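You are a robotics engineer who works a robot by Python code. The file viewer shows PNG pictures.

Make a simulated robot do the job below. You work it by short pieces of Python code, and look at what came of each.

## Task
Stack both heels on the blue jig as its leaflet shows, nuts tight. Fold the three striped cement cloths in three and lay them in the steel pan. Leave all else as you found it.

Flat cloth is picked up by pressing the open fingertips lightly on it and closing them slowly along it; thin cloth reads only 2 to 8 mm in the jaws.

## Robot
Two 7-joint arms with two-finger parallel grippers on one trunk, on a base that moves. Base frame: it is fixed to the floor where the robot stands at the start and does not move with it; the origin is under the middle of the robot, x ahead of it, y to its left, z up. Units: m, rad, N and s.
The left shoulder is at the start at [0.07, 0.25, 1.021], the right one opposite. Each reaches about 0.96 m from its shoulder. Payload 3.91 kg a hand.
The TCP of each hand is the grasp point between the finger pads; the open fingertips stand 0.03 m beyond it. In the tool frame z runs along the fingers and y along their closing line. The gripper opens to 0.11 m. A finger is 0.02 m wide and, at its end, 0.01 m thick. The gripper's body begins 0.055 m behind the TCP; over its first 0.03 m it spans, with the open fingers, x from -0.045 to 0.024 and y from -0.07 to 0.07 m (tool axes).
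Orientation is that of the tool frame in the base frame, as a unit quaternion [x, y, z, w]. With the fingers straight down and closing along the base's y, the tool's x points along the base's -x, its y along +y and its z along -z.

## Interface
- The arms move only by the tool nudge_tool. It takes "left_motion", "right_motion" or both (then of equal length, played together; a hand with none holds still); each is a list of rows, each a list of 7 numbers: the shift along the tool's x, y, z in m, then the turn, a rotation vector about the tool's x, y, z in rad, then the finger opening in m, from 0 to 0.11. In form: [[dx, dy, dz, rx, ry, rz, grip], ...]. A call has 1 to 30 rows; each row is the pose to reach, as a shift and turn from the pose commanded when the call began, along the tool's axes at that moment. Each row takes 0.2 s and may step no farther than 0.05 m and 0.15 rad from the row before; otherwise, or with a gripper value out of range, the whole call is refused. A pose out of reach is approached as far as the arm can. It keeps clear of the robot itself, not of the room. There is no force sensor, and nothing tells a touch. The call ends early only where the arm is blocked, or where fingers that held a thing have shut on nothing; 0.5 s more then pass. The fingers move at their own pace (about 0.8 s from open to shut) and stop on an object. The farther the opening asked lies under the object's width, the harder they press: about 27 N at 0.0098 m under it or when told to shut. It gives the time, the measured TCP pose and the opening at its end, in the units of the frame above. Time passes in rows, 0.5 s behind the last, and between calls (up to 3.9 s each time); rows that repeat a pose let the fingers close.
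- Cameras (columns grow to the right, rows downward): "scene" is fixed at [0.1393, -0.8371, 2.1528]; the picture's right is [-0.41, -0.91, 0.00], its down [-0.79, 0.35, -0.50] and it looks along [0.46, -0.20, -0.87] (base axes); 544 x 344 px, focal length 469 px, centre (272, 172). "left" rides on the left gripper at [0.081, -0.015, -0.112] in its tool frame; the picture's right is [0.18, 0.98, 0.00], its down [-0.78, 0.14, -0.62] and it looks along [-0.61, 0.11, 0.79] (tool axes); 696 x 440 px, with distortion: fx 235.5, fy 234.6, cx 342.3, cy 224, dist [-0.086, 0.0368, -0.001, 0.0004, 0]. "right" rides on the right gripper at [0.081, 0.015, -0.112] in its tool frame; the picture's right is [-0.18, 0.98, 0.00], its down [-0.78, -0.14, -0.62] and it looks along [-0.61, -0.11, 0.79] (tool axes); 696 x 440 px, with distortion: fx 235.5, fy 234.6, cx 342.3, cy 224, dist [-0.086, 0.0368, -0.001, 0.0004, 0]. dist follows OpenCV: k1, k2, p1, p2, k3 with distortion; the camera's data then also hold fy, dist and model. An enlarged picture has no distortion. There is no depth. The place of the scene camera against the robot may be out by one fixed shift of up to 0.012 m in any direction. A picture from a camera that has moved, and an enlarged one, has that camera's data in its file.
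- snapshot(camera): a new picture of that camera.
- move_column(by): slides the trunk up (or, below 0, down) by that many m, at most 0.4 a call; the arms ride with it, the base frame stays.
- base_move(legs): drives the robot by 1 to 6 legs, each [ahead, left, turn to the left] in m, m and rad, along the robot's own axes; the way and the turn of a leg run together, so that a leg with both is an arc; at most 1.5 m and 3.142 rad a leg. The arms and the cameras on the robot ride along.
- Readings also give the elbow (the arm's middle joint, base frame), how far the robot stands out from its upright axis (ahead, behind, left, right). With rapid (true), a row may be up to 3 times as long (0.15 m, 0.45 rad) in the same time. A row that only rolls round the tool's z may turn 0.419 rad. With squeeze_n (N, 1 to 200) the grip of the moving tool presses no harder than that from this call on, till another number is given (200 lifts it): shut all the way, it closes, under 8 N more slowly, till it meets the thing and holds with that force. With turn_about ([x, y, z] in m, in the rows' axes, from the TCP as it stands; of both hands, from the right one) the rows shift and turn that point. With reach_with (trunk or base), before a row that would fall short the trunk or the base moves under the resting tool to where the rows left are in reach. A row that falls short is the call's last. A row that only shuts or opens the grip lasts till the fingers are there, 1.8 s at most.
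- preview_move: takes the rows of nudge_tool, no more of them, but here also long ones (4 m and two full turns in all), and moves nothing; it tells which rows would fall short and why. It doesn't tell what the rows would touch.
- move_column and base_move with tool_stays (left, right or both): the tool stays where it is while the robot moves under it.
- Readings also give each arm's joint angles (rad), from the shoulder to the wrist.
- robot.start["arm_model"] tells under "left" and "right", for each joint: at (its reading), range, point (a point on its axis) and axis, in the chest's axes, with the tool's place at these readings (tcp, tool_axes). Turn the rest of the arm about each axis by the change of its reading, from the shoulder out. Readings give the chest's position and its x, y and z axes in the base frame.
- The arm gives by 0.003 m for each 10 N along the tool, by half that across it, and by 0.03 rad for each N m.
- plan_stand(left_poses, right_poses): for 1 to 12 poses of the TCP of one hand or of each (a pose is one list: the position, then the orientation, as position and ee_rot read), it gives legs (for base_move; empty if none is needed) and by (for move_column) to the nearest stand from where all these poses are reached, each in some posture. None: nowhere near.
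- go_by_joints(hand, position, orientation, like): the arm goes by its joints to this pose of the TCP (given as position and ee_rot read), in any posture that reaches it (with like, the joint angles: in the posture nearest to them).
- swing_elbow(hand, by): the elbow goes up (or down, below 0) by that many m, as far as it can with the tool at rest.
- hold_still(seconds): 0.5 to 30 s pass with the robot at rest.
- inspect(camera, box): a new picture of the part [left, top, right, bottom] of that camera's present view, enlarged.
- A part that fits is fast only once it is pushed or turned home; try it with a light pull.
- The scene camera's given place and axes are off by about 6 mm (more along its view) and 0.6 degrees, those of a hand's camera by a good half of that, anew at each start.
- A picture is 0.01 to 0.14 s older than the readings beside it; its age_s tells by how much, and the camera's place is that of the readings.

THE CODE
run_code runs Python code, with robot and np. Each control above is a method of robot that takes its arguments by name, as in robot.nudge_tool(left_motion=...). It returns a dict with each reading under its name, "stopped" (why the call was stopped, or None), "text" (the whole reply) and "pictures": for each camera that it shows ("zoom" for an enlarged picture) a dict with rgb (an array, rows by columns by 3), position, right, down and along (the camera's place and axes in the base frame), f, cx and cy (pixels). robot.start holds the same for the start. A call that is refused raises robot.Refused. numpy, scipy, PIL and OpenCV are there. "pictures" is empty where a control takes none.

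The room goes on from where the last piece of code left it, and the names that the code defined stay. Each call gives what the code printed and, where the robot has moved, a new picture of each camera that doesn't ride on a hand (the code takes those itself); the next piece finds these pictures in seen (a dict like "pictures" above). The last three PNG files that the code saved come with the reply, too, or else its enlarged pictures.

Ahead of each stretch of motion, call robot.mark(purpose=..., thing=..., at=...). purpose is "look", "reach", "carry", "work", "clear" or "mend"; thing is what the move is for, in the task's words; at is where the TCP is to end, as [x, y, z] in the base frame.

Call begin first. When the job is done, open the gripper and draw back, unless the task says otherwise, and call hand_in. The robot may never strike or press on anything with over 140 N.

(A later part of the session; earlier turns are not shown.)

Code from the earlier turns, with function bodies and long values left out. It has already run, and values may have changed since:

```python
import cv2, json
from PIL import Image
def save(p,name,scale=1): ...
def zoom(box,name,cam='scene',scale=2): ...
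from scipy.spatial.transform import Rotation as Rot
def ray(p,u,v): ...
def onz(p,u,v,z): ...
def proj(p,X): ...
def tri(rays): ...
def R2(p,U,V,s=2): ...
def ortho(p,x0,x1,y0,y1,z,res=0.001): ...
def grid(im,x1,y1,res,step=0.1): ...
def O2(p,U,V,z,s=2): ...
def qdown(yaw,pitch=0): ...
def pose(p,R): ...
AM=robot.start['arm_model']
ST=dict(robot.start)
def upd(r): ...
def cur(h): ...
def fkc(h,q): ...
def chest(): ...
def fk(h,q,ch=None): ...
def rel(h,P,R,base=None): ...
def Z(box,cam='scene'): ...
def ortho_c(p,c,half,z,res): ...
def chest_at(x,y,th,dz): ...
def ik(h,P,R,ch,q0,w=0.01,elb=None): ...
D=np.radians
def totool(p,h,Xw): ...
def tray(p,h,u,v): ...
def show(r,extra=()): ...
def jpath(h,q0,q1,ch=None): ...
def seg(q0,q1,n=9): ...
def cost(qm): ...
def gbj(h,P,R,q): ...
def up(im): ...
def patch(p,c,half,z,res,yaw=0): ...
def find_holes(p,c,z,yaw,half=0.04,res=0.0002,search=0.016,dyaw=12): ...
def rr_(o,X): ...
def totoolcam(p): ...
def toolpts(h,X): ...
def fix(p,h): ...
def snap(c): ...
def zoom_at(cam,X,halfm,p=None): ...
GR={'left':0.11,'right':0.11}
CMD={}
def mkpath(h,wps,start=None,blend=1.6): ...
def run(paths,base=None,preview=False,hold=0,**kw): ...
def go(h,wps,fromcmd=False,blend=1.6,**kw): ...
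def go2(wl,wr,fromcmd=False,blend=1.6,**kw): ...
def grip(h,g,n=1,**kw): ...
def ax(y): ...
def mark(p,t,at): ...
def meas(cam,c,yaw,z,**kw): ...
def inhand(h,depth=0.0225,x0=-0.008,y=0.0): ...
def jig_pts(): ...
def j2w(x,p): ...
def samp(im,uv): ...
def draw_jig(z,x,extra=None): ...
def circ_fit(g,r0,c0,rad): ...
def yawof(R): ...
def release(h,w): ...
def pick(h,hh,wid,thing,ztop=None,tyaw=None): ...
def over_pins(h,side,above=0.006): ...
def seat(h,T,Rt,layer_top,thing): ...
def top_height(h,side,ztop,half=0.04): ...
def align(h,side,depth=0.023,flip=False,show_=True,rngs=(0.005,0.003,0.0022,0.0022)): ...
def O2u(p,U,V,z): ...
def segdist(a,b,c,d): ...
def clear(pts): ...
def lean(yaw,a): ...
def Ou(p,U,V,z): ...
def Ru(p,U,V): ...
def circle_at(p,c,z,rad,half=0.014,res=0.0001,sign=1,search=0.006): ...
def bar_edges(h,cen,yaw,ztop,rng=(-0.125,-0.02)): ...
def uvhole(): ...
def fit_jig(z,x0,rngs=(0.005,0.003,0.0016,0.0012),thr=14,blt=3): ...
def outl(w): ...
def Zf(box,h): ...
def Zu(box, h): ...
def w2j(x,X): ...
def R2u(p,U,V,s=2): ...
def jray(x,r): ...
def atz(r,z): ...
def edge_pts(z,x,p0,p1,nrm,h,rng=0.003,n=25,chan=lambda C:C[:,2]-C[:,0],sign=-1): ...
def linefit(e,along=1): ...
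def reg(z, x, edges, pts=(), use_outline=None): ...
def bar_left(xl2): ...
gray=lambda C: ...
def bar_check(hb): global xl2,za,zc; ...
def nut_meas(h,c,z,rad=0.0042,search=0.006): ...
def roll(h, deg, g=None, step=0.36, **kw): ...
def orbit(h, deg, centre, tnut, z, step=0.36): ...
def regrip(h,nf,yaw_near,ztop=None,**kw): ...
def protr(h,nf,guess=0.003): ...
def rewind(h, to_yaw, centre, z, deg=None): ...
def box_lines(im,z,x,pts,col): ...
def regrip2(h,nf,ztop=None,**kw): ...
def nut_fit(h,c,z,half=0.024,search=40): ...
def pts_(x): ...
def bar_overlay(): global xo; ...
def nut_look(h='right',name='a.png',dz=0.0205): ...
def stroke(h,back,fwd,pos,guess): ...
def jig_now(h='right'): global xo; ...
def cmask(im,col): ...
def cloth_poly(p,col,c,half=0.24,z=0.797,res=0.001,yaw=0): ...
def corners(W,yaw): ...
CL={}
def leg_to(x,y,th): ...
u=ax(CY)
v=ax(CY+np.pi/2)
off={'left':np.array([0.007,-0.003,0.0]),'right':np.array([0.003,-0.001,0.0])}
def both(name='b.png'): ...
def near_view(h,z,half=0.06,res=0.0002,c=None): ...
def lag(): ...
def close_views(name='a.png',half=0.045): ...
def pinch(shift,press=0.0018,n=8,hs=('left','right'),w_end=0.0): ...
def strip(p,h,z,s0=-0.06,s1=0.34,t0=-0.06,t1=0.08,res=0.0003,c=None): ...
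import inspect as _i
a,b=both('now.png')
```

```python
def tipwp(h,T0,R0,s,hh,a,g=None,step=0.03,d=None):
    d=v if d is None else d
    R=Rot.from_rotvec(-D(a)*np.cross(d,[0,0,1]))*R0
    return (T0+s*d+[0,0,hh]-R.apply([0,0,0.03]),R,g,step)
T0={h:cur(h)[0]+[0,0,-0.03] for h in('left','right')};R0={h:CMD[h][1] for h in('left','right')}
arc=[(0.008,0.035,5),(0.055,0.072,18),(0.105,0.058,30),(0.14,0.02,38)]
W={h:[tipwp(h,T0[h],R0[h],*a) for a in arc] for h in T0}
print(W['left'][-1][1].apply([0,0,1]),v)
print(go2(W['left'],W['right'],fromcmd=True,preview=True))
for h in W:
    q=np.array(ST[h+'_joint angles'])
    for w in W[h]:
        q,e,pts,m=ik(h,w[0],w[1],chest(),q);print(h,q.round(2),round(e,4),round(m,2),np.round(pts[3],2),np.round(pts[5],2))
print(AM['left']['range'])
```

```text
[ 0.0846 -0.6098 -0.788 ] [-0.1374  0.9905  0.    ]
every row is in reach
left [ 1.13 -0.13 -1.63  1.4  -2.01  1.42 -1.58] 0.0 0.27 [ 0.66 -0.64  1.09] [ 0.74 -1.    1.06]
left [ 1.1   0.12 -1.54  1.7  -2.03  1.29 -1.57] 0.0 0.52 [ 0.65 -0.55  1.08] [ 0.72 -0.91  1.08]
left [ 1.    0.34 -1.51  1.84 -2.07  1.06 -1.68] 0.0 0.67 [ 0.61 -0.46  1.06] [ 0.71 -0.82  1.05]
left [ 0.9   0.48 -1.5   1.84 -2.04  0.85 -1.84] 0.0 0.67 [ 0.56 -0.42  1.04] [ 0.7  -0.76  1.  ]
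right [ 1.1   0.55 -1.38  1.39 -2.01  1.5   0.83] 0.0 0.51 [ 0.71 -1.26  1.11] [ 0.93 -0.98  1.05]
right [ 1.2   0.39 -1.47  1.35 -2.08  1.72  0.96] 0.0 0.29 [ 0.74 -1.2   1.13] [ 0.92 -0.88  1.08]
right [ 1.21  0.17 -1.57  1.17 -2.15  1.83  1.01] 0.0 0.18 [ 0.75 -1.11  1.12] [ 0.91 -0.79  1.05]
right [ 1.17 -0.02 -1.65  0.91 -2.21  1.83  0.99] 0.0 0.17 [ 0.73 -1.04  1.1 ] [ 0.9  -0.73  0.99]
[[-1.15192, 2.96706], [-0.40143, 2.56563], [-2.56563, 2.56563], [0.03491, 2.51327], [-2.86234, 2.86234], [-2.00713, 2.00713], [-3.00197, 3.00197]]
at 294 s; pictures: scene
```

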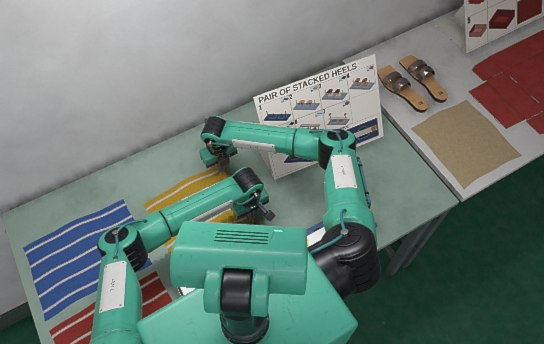

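```python
mark('work','yellow cement cloth: fold right third over',W['left'][-1][0])
r=go2(W['left'][:2],W['right'][:2],fromcmd=True);lag()
a,b=both('now.png');close_views('a.png',0.08)
```

```text
left lag mm [0.8 0.  1. ] w 0.0023
right lag mm [-0.7 -0.1  0.7] w 0.0023
at 296 s; pictures: scene, now.png, a.png
```

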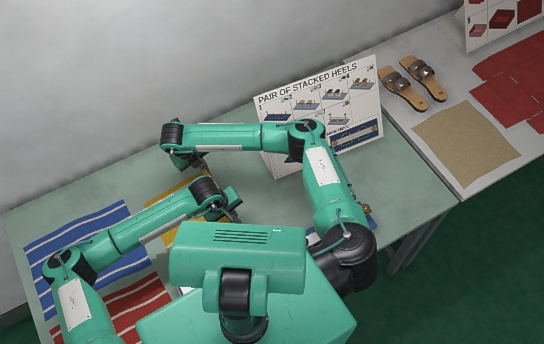

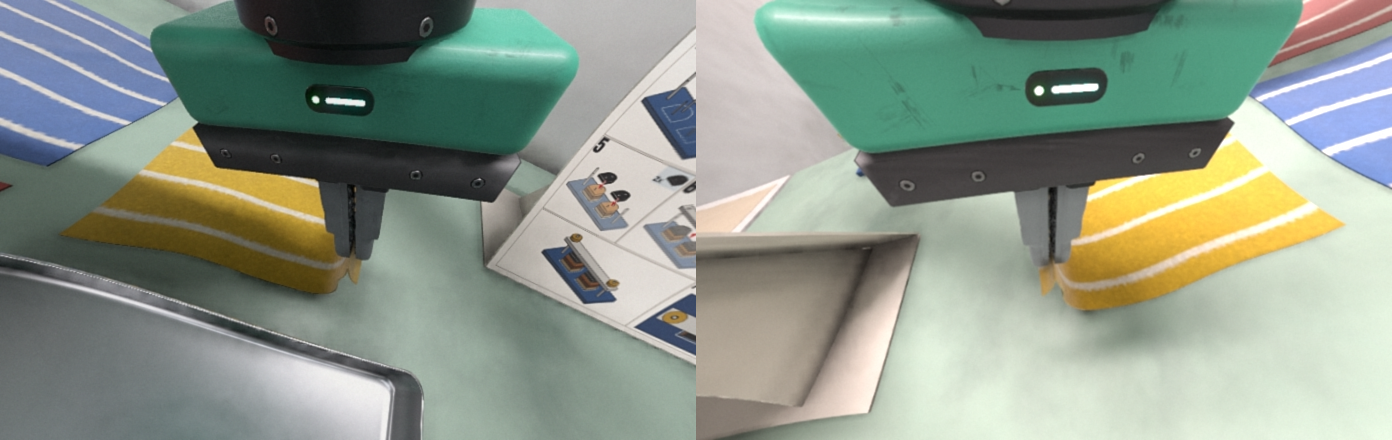

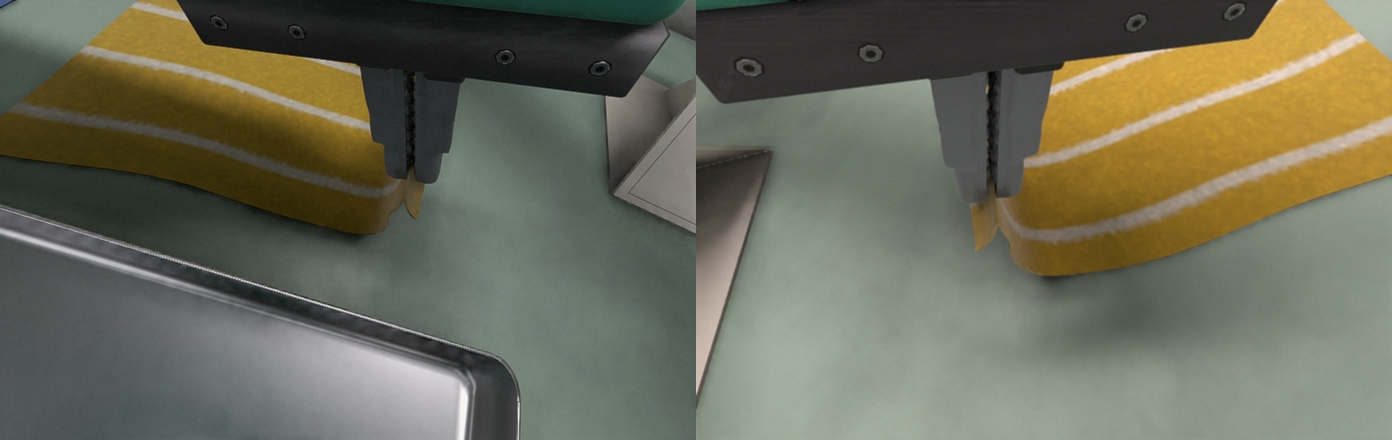

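```python
def profile(p,O,t,s0=-0.03,s1=0.33,z0=0.77,z1=0.91,res=0.0003,zt=0.8,d=None,e=None):
    d=v if d is None else d;e=u if e is None else e
    ss=np.arange(s1,s0,-res);zs=np.arange(z1,z0,-res);Sg,Zg=np.meshgrid(ss,zs)
    X=np.r_[O[:2],0]+t*e+Sg.reshape(-1,1)*d+Zg.reshape(-1,1)*np.array([0,0,1.])
    uv=proj(p,X).astype(np.float32);im=cv2.remap(p['rgb'],uv[:,0].reshape(Sg.shape),uv[:,1].reshape(Sg.shape),cv2.INTER_CUBIC)
    for s in np.arange(np.ceil(s0/0.05)*0.05,s1,0.05):
        cc=int((s1-s)/res);cv2.line(im,(cc,0),(cc,len(im)),(255,0,0),1);cv2.putText(im,'%d'%round(s*1000),(cc+2,12),0,0.45,(255,0,0),1)
    r0=int((z1-zt)/res);cv2.line(im,(0,r0),(im.shape[1],r0),(255,0,0),1);return im
Image.fromarray(np.vstack([profile(a,T0['left'],-0.023,zt=0.803),profile(b,T0['right'],0.023,zt=0.797)])).save('p.png')
Image.fromarray(np.vstack([strip(b,'right',0.797,c=T0['right']),strip(a,'left',0.803,c=T0['left'])])).save('s.png')
```

```text
at 296 s; pictures: p.png, s.png
```

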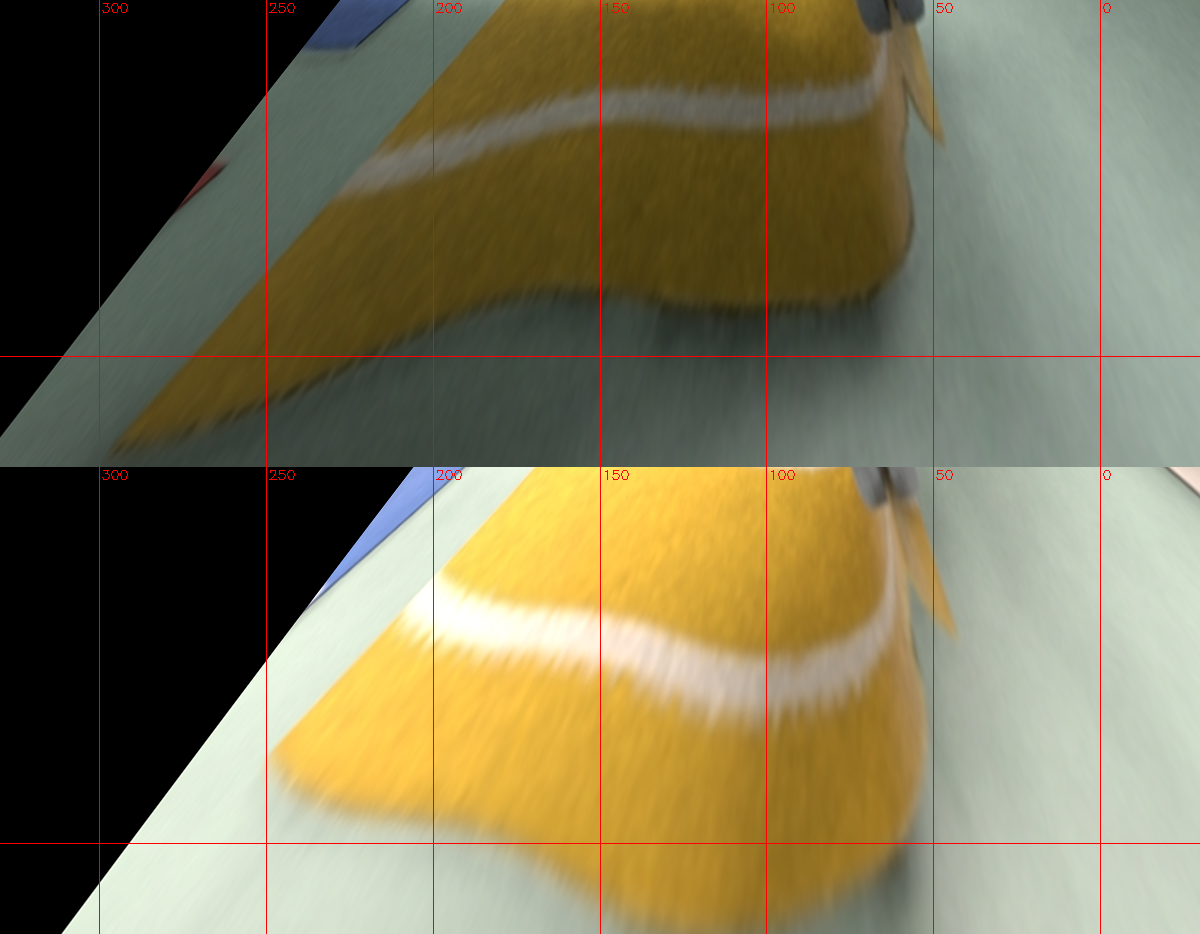

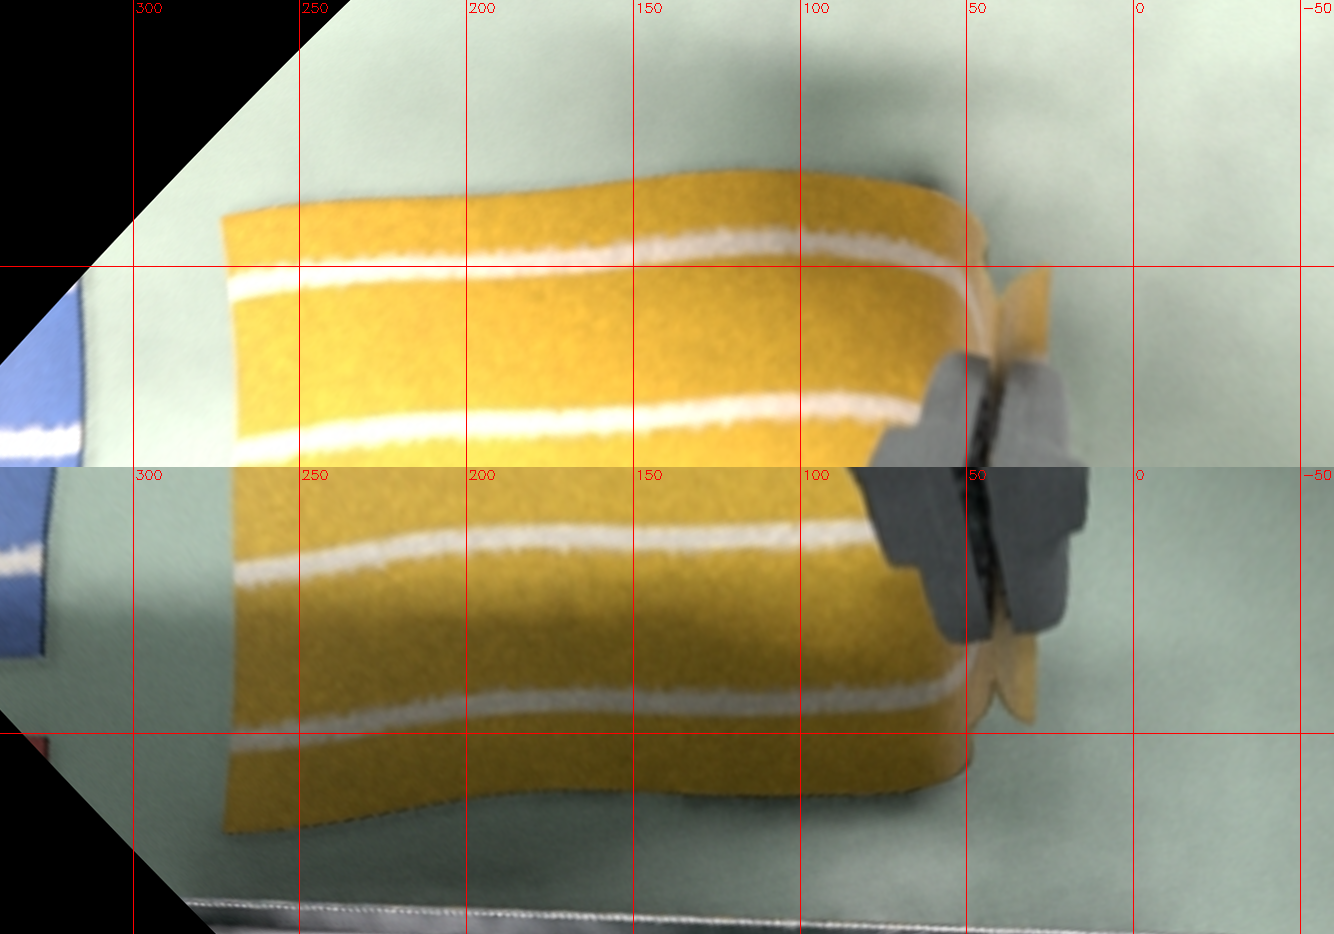

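```python
arc2=[(0.098,0.052,30),(0.121,0.022,40)]
W={h:[tipwp(h,T0[h],R0[h],*a_) for a_ in arc2] for h in T0}
mark('work','yellow cement cloth: fold right third over',W['left'][-1][0])
r=go2(W['left'],W['right'],fromcmd=True);lag()
a,b=both('now.png')
Image.fromarray(np.vstack([profile(a,T0['left'],-0.02,zt=0.803),profile(b,T0['right'],0.025,zt=0.797)])).save('p.png')
Image.fromarray(np.vstack([strip(b,'right',0.797,c=T0['right']),strip(a,'left',0.803,c=T0['left'])])).save('s.png')
```

```text
left lag mm [0.1 0.4 0.4] w 0.0023
right lag mm [-0.3  0.2 -0.2] w 0.0023
at 298 s; pictures: scene, now.png, p.png, s.png
```

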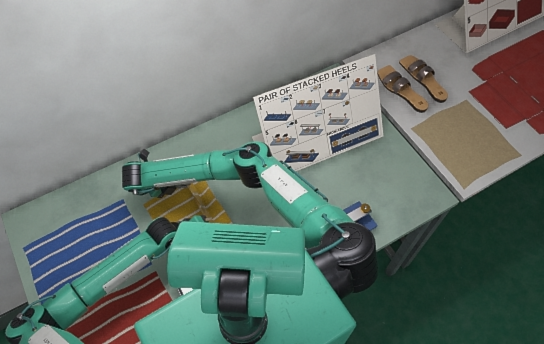

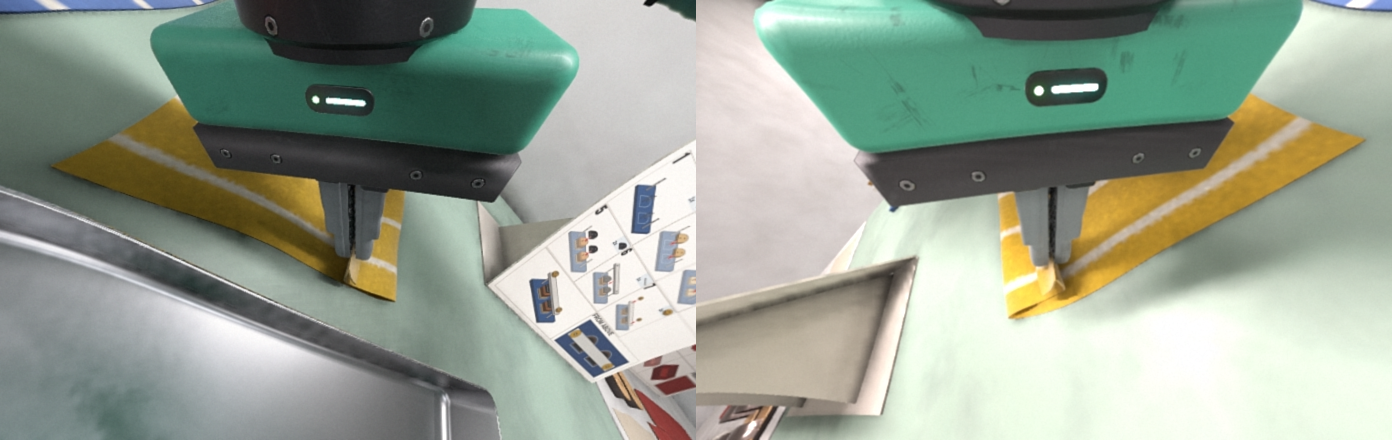

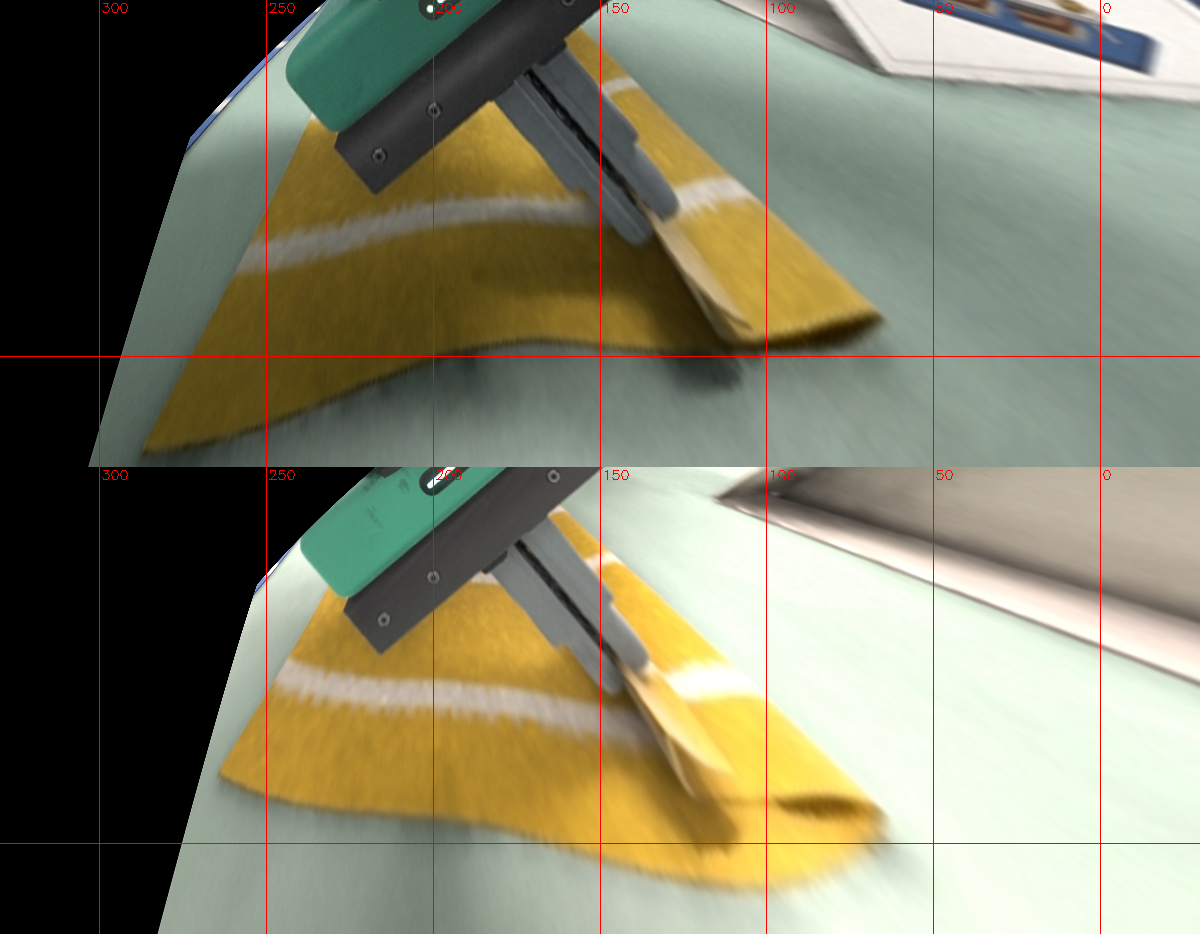

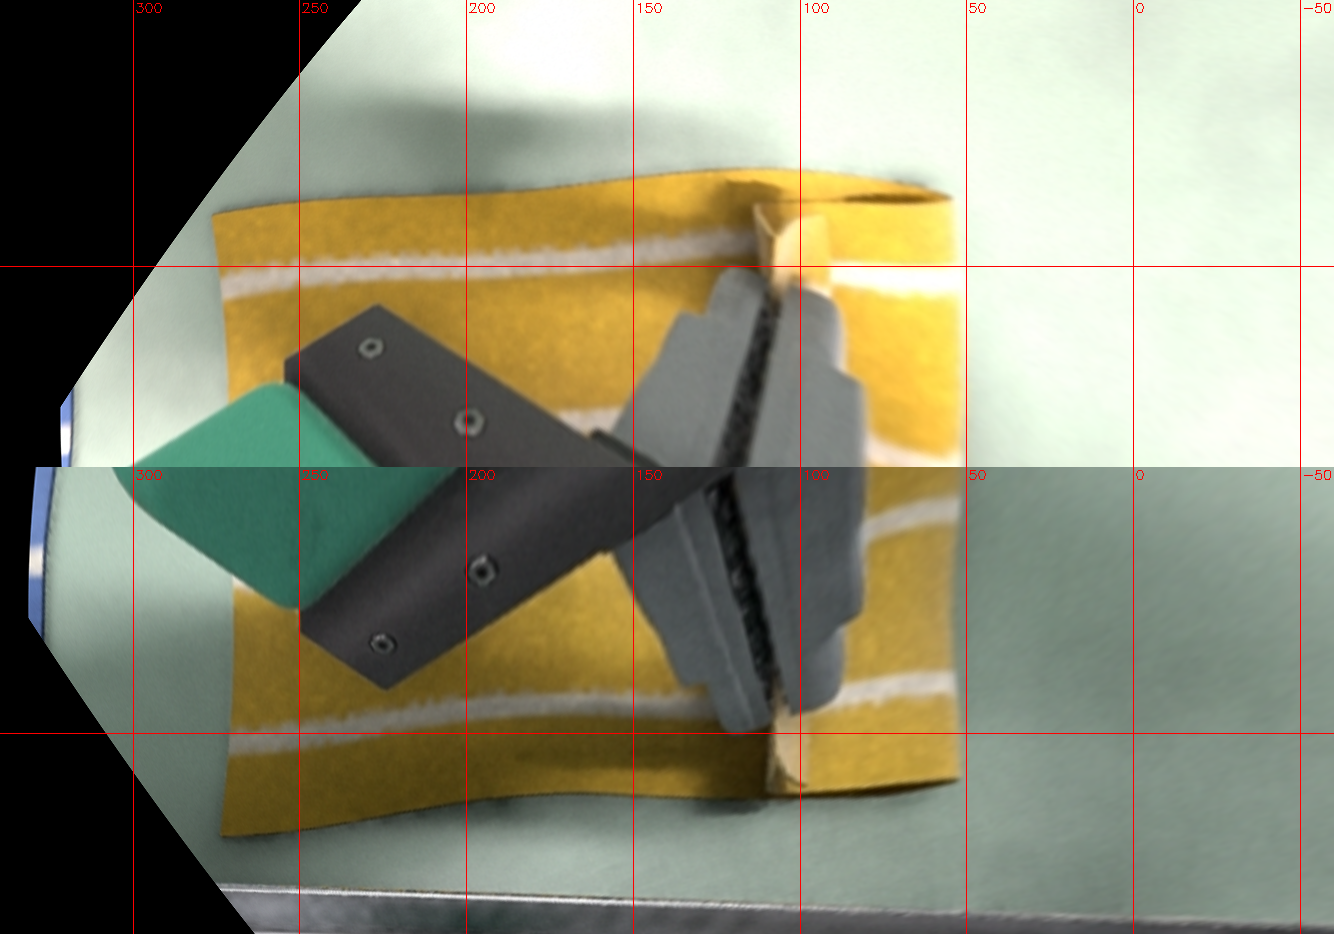

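```python
nup=Rot.from_rotvec(-D(40)*u).apply(-v);print(nup)
mark('clear','yellow cement cloth',CMD['left'][0]+0.02*nup)
r=go2(*[[(CMD[h][0]+0.02*nup,None,0.043,0.007)] for h in('left','right')],fromcmd=True,blend=0.5);lag()
a,b=both('now.png')
Image.fromarray(np.vstack([profile(a,T0['left'],-0.02,zt=0.803),profile(b,T0['right'],0.025,zt=0.797)])).save('p.png')
close_views('a.png',0.06)
```

```text
[ 0.1053 -0.7588  0.6428]
left lag mm [ 0.3 -0.2  0.3] w 0.0433
right lag mm [-0.5  0.6 -0.5] w 0.0429
at 300 s; pictures: scene, now.png, p.png, a.png
```

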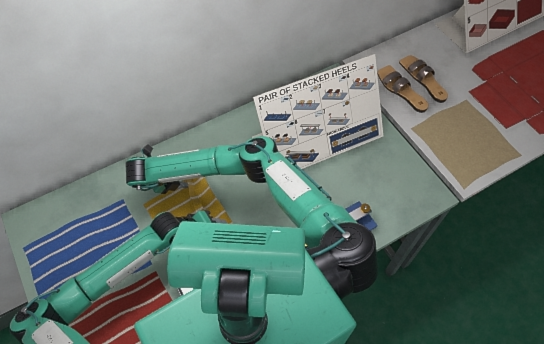

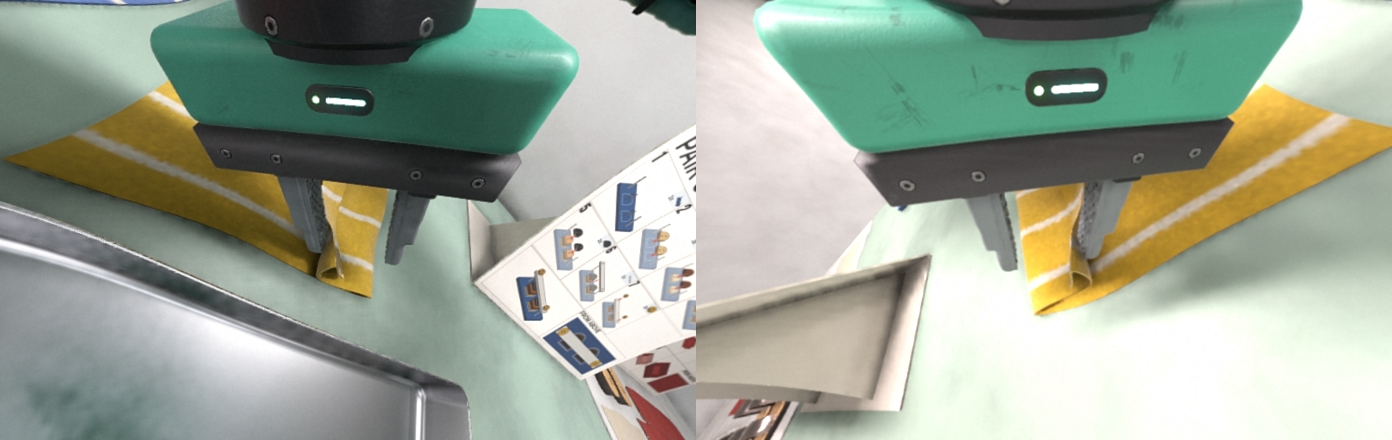

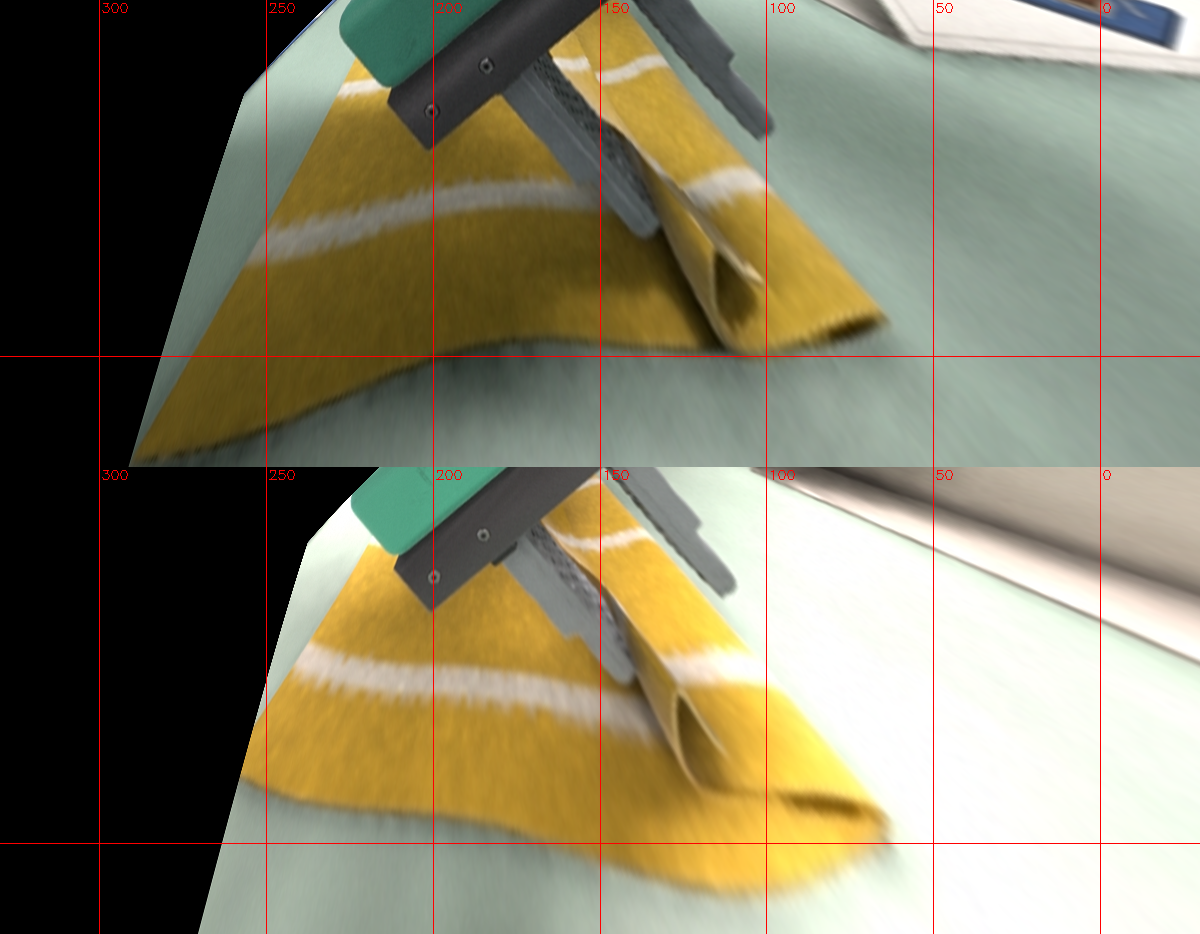

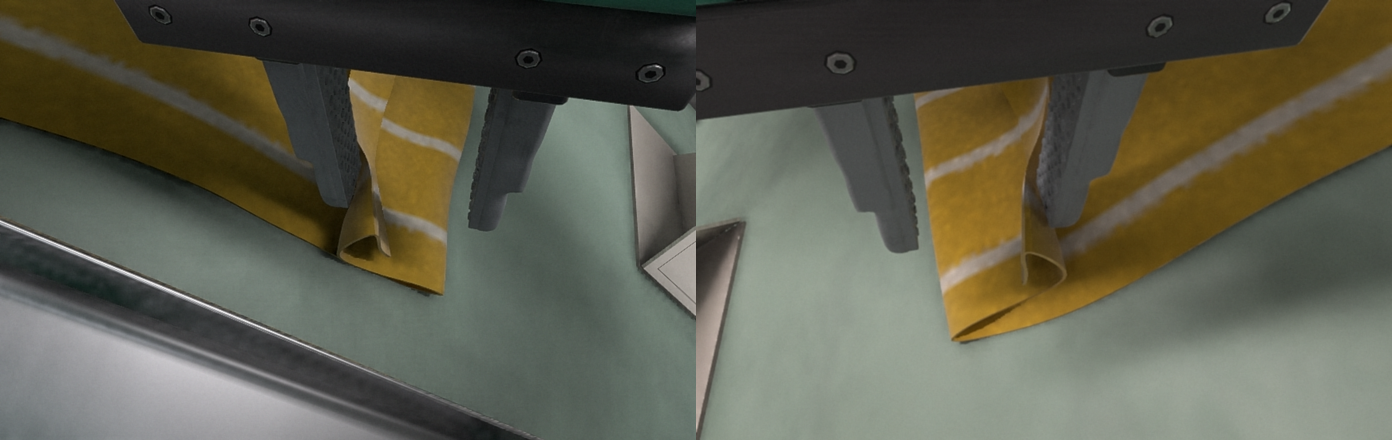

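```python
W={h:[tipwp(h,T0[h],R0[h],0.122,0.024,0,0.08)] for h in T0}
mark('work','yellow cement cloth: smooth the hem',W['left'][-1][0])
r=go2(W['left'],W['right'],fromcmd=True,blend=1);lag()
a,b=both('now.png')
Image.fromarray(np.vstack([profile(a,T0['left'],-0.02,zt=0.803),profile(b,T0['right'],0.025,zt=0.797)])).save('p.png')
close_views('a.png',0.07)
```

```text
left lag mm [0.2 0.4 0.9] w 0.0803
right lag mm [-0.6 -1.2 -0.3] w 0.08
at 302 s; pictures: scene, now.png, p.png, a.png
```

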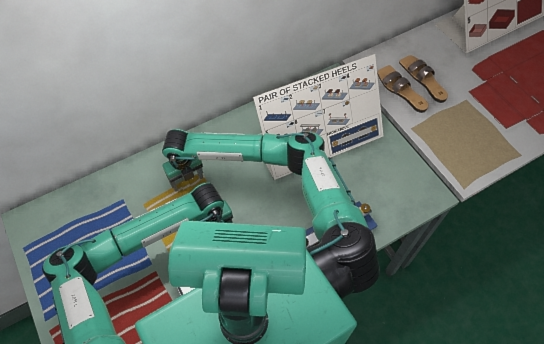

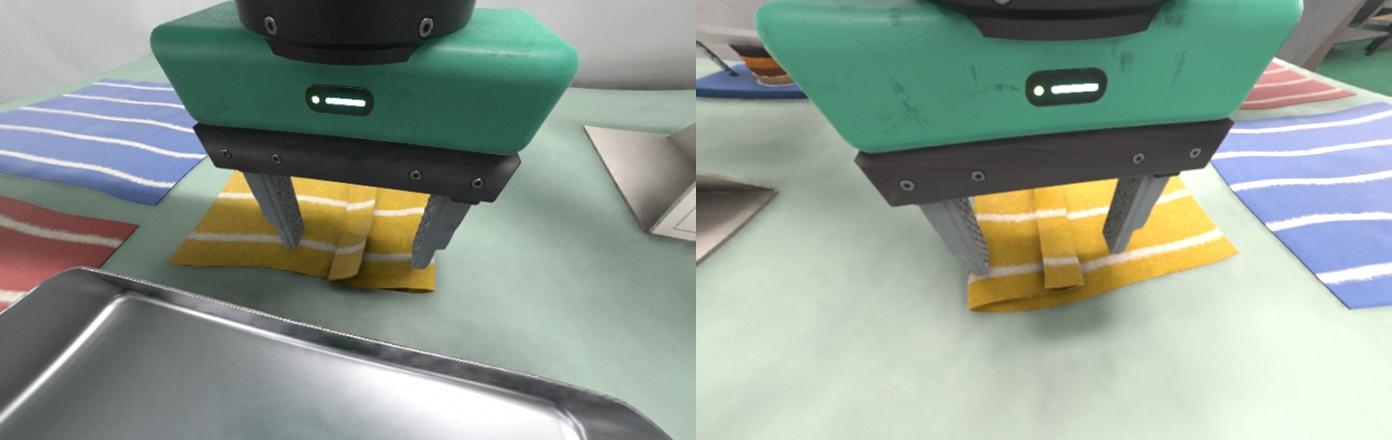

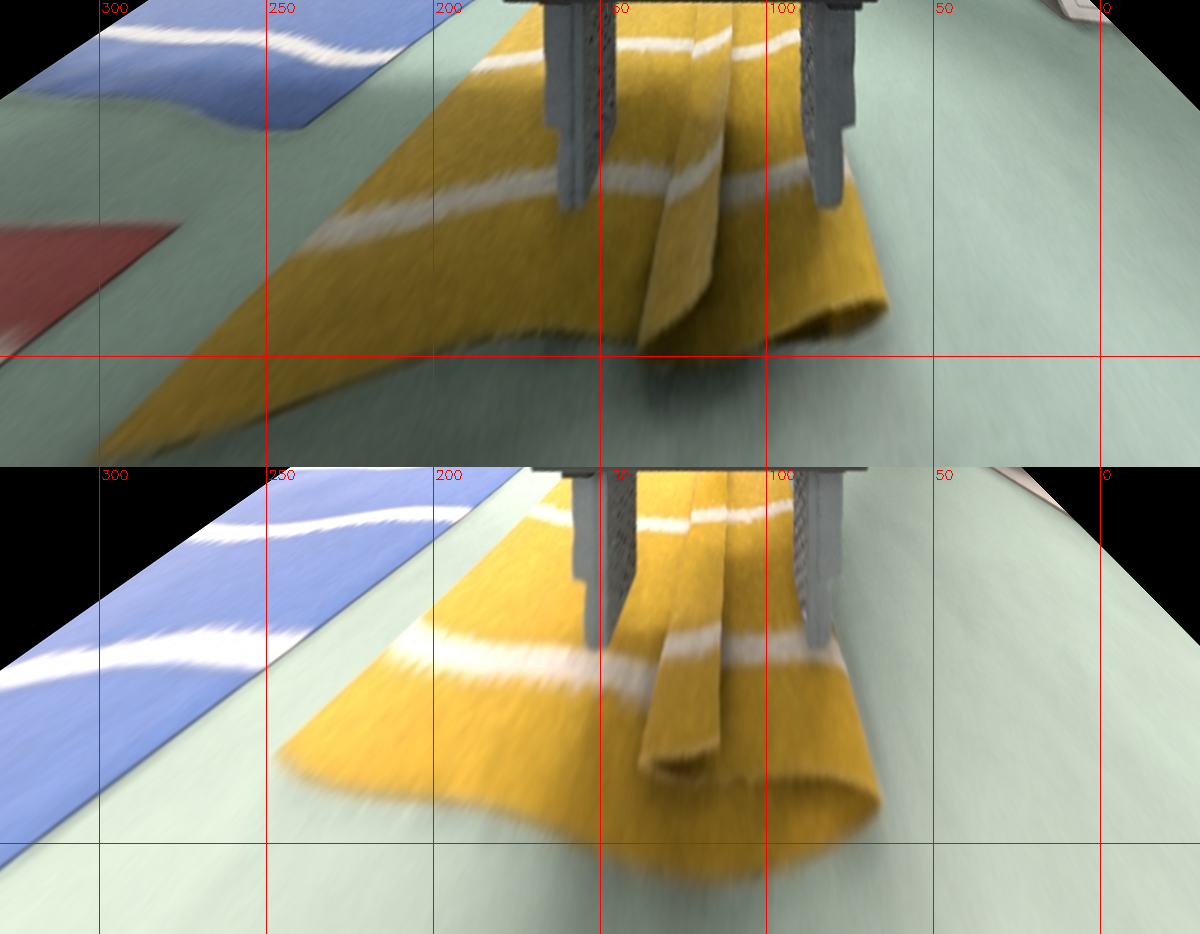

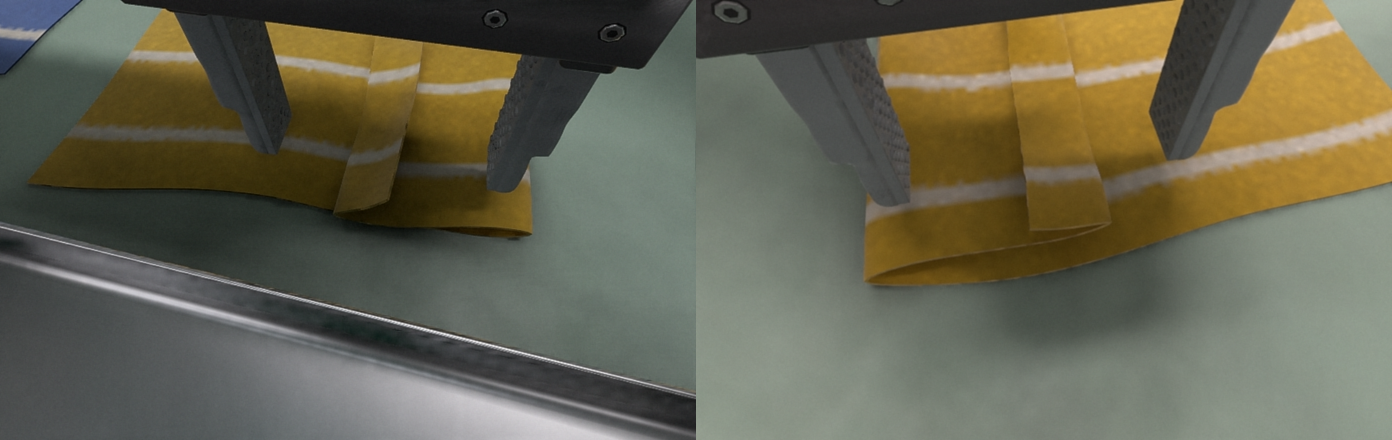

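```python
sw=[(0.143,0.0045,0,0.08,0.014),(0.20,0.0045,0,0.08,0.014),(0.235,0.018,0,0.05,0.02)]
W={h:[tipwp(h,T0[h],R0[h],*a_) for a_ in sw] for h in T0}
mark('work','yellow cement cloth: smooth the hem',W['left'][-1][0])
r=go2(W['left'],W['right'],fromcmd=True,blend=0.8);lag()
a,b=both('now.png')
Image.fromarray(np.vstack([strip(b,'right',0.797,c=T0['right']),strip(a,'left',0.803,c=T0['left'])])).save('s.png')
```

```text
left lag mm [0.3 0.9 0.6] w 0.0495
right lag mm [-0.3  0.4  0.2] w 0.0499
at 305 s; pictures: scene, now.png, s.png
```

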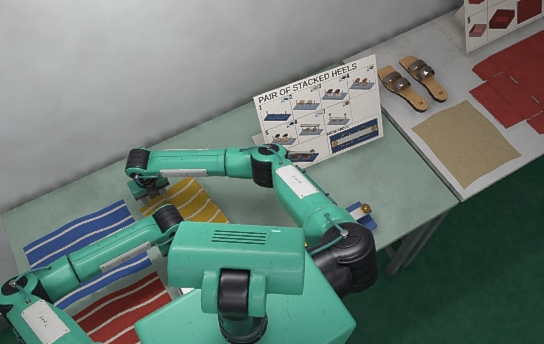

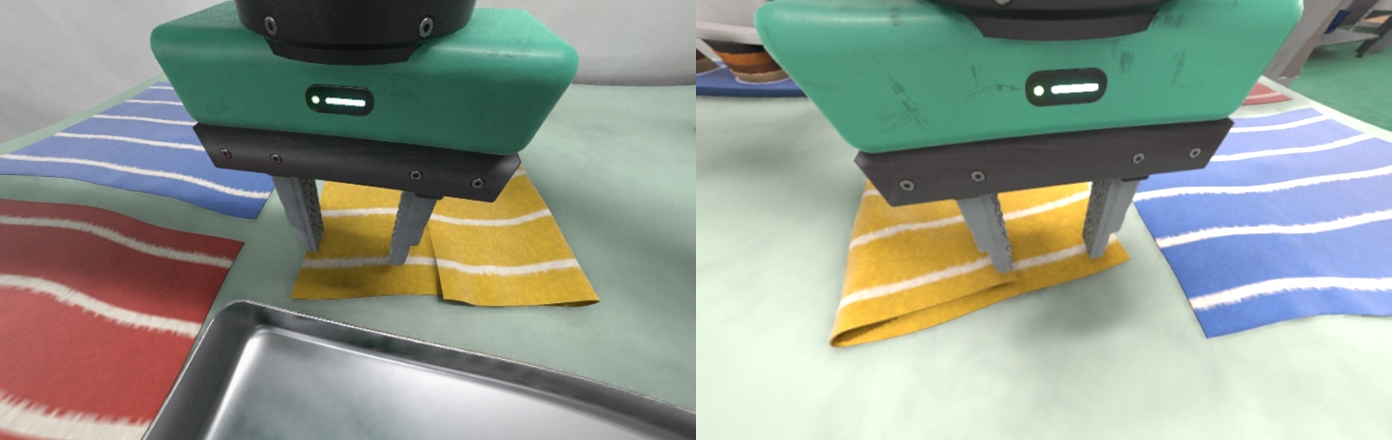

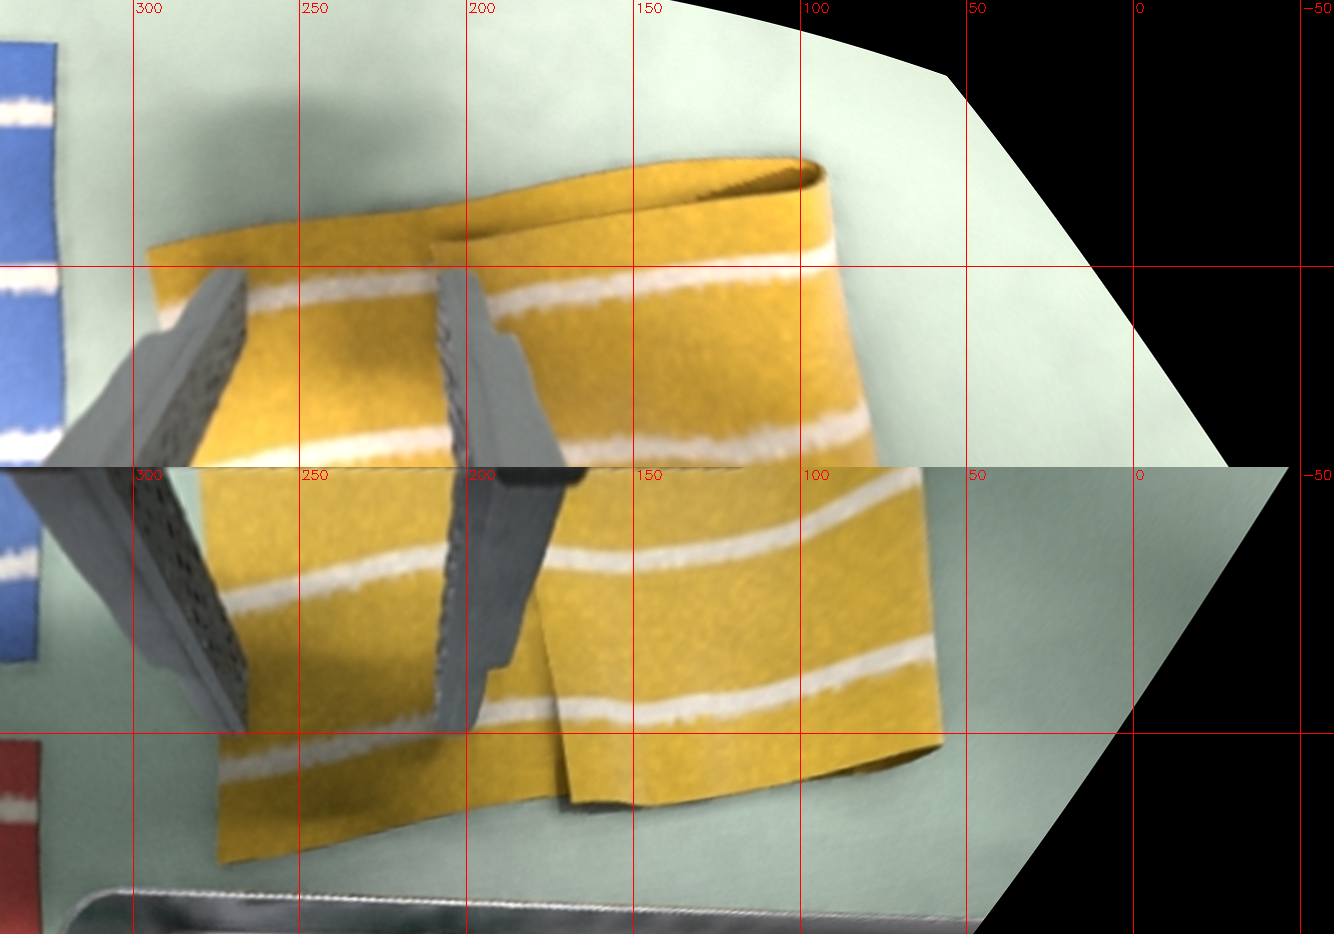

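```python
FL=T0['left']+0.274*v-0.0385*u;BL=T0['right']+0.296*v+0.0055*u
F1={'left':T0['left']+0.058*v-0.003*u,'right':T0['right']+0.093*v+0.025*u}
CY=D(15);u=ax(CY);v=ax(CY+np.pi/2)
PP={'left':FL+0.024*u-0.027*v,'right':BL-0.024*u-0.027*v}
R0={'left':qdown(CY),'right':qdown(CY-np.pi)}
W={h:[(PP[h]+[0,0,0.037],R0[h],0.043,0.02),(PP[h]+[0,0,0.0275],None,None,0.005)] for h in PP}
print(PP,go2(W['left'],W['right'],fromcmd=True,preview=True))
mark('reach','yellow cement cloth: left edge',W['left'][-1][0])
r=go2(W['left'],W['right'],fromcmd=True,blend=1);lag();show(r)
a,b=both('now.png');close_views('a.png',0.06)
```

```text
{'left': array([ 0.6943, -0.7852,  0.8031]), 'right': array([ 0.8863, -0.7415,  0.7966])} every row is in reach
left lag mm [-0.1  0.8  2.9] w 0.0433
right lag mm [-1.   0.2  4.2] w 0.0429
t 305.9 stopped None
left [ 0.6942 -0.7844  0.8335] ypr [14.9 -0.2  0.1] w 0.0433 q [ 1.09  0.43 -1.68  1.89 -2.1   1.43 -1.49] elb [ 0.61 -0.43  1.09]
right [ 0.8853 -0.7413  0.8283] ypr [-164.9    0.4    0.2] w 0.0429 q [ 1.09  0.06 -1.44  1.1  -2.05  1.44  0.91] elb [ 0.72 -1.07  1.08]
base [0.2643, -0.8804, 0.137] chest [0.2705, -0.8756, 1.2617]
at 306 s; pictures: scene, now.png, a.png
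```

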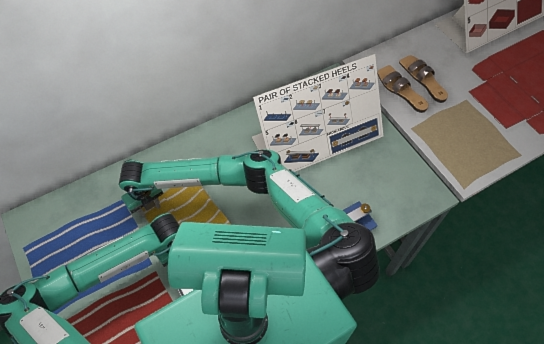

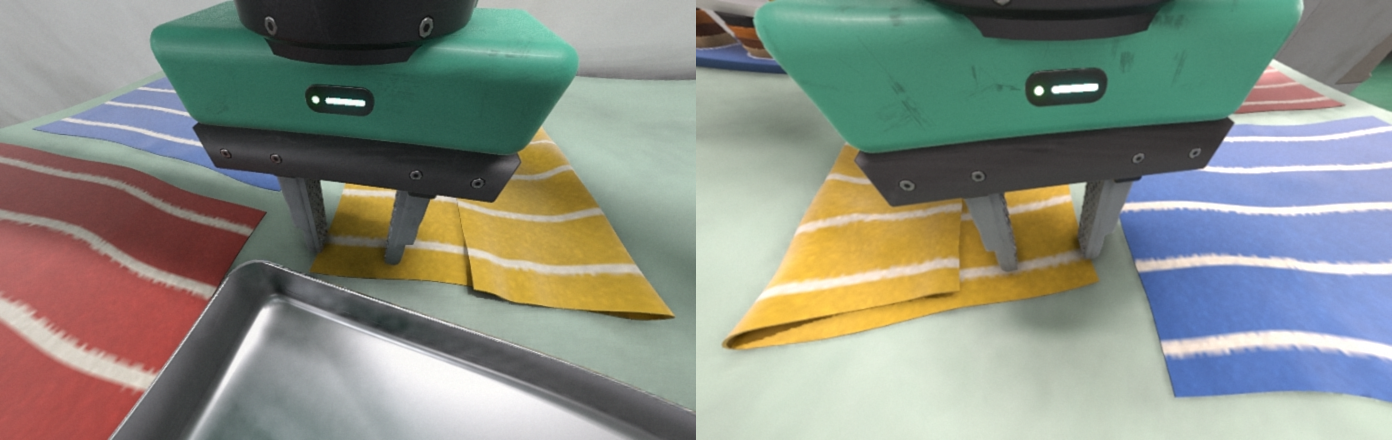

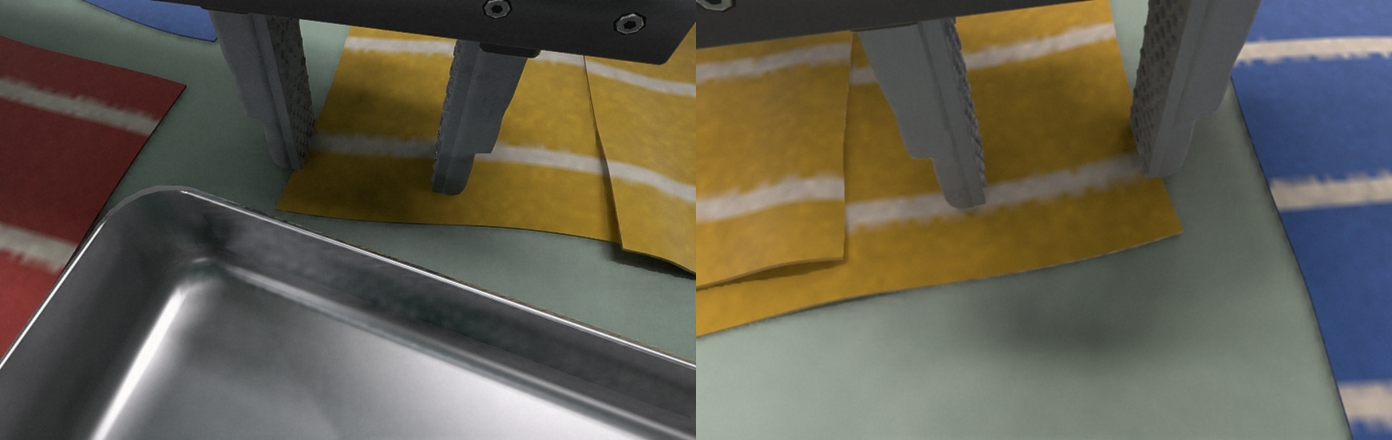

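```python
mark('work','yellow cement cloth: pinch left edge',cur('left')[0]-0.019*v)
r=pinch(-0.019*v)
T0={h:cur(h)[0]+[0,0,-0.03] for h in('left','right')};print(T0)
a,b=both('now.png')
Image.fromarray(np.vstack([strip(b,'right',0.799,-0.24,0.08,c=T0['right']),strip(a,'left',0.803,-0.24,0.08,c=T0['left'])])).save('s.png')
```

```text
left lag mm [0.  1.4 1.8] w 0.0023
right lag mm [-1.3  1.6  1.7] w 0.0023
{'left': array([ 0.6992, -0.8021,  0.8035]), 'right': array([ 0.8899, -0.7583,  0.7982])}
at 308 s; pictures: scene, now.png, s.png
```

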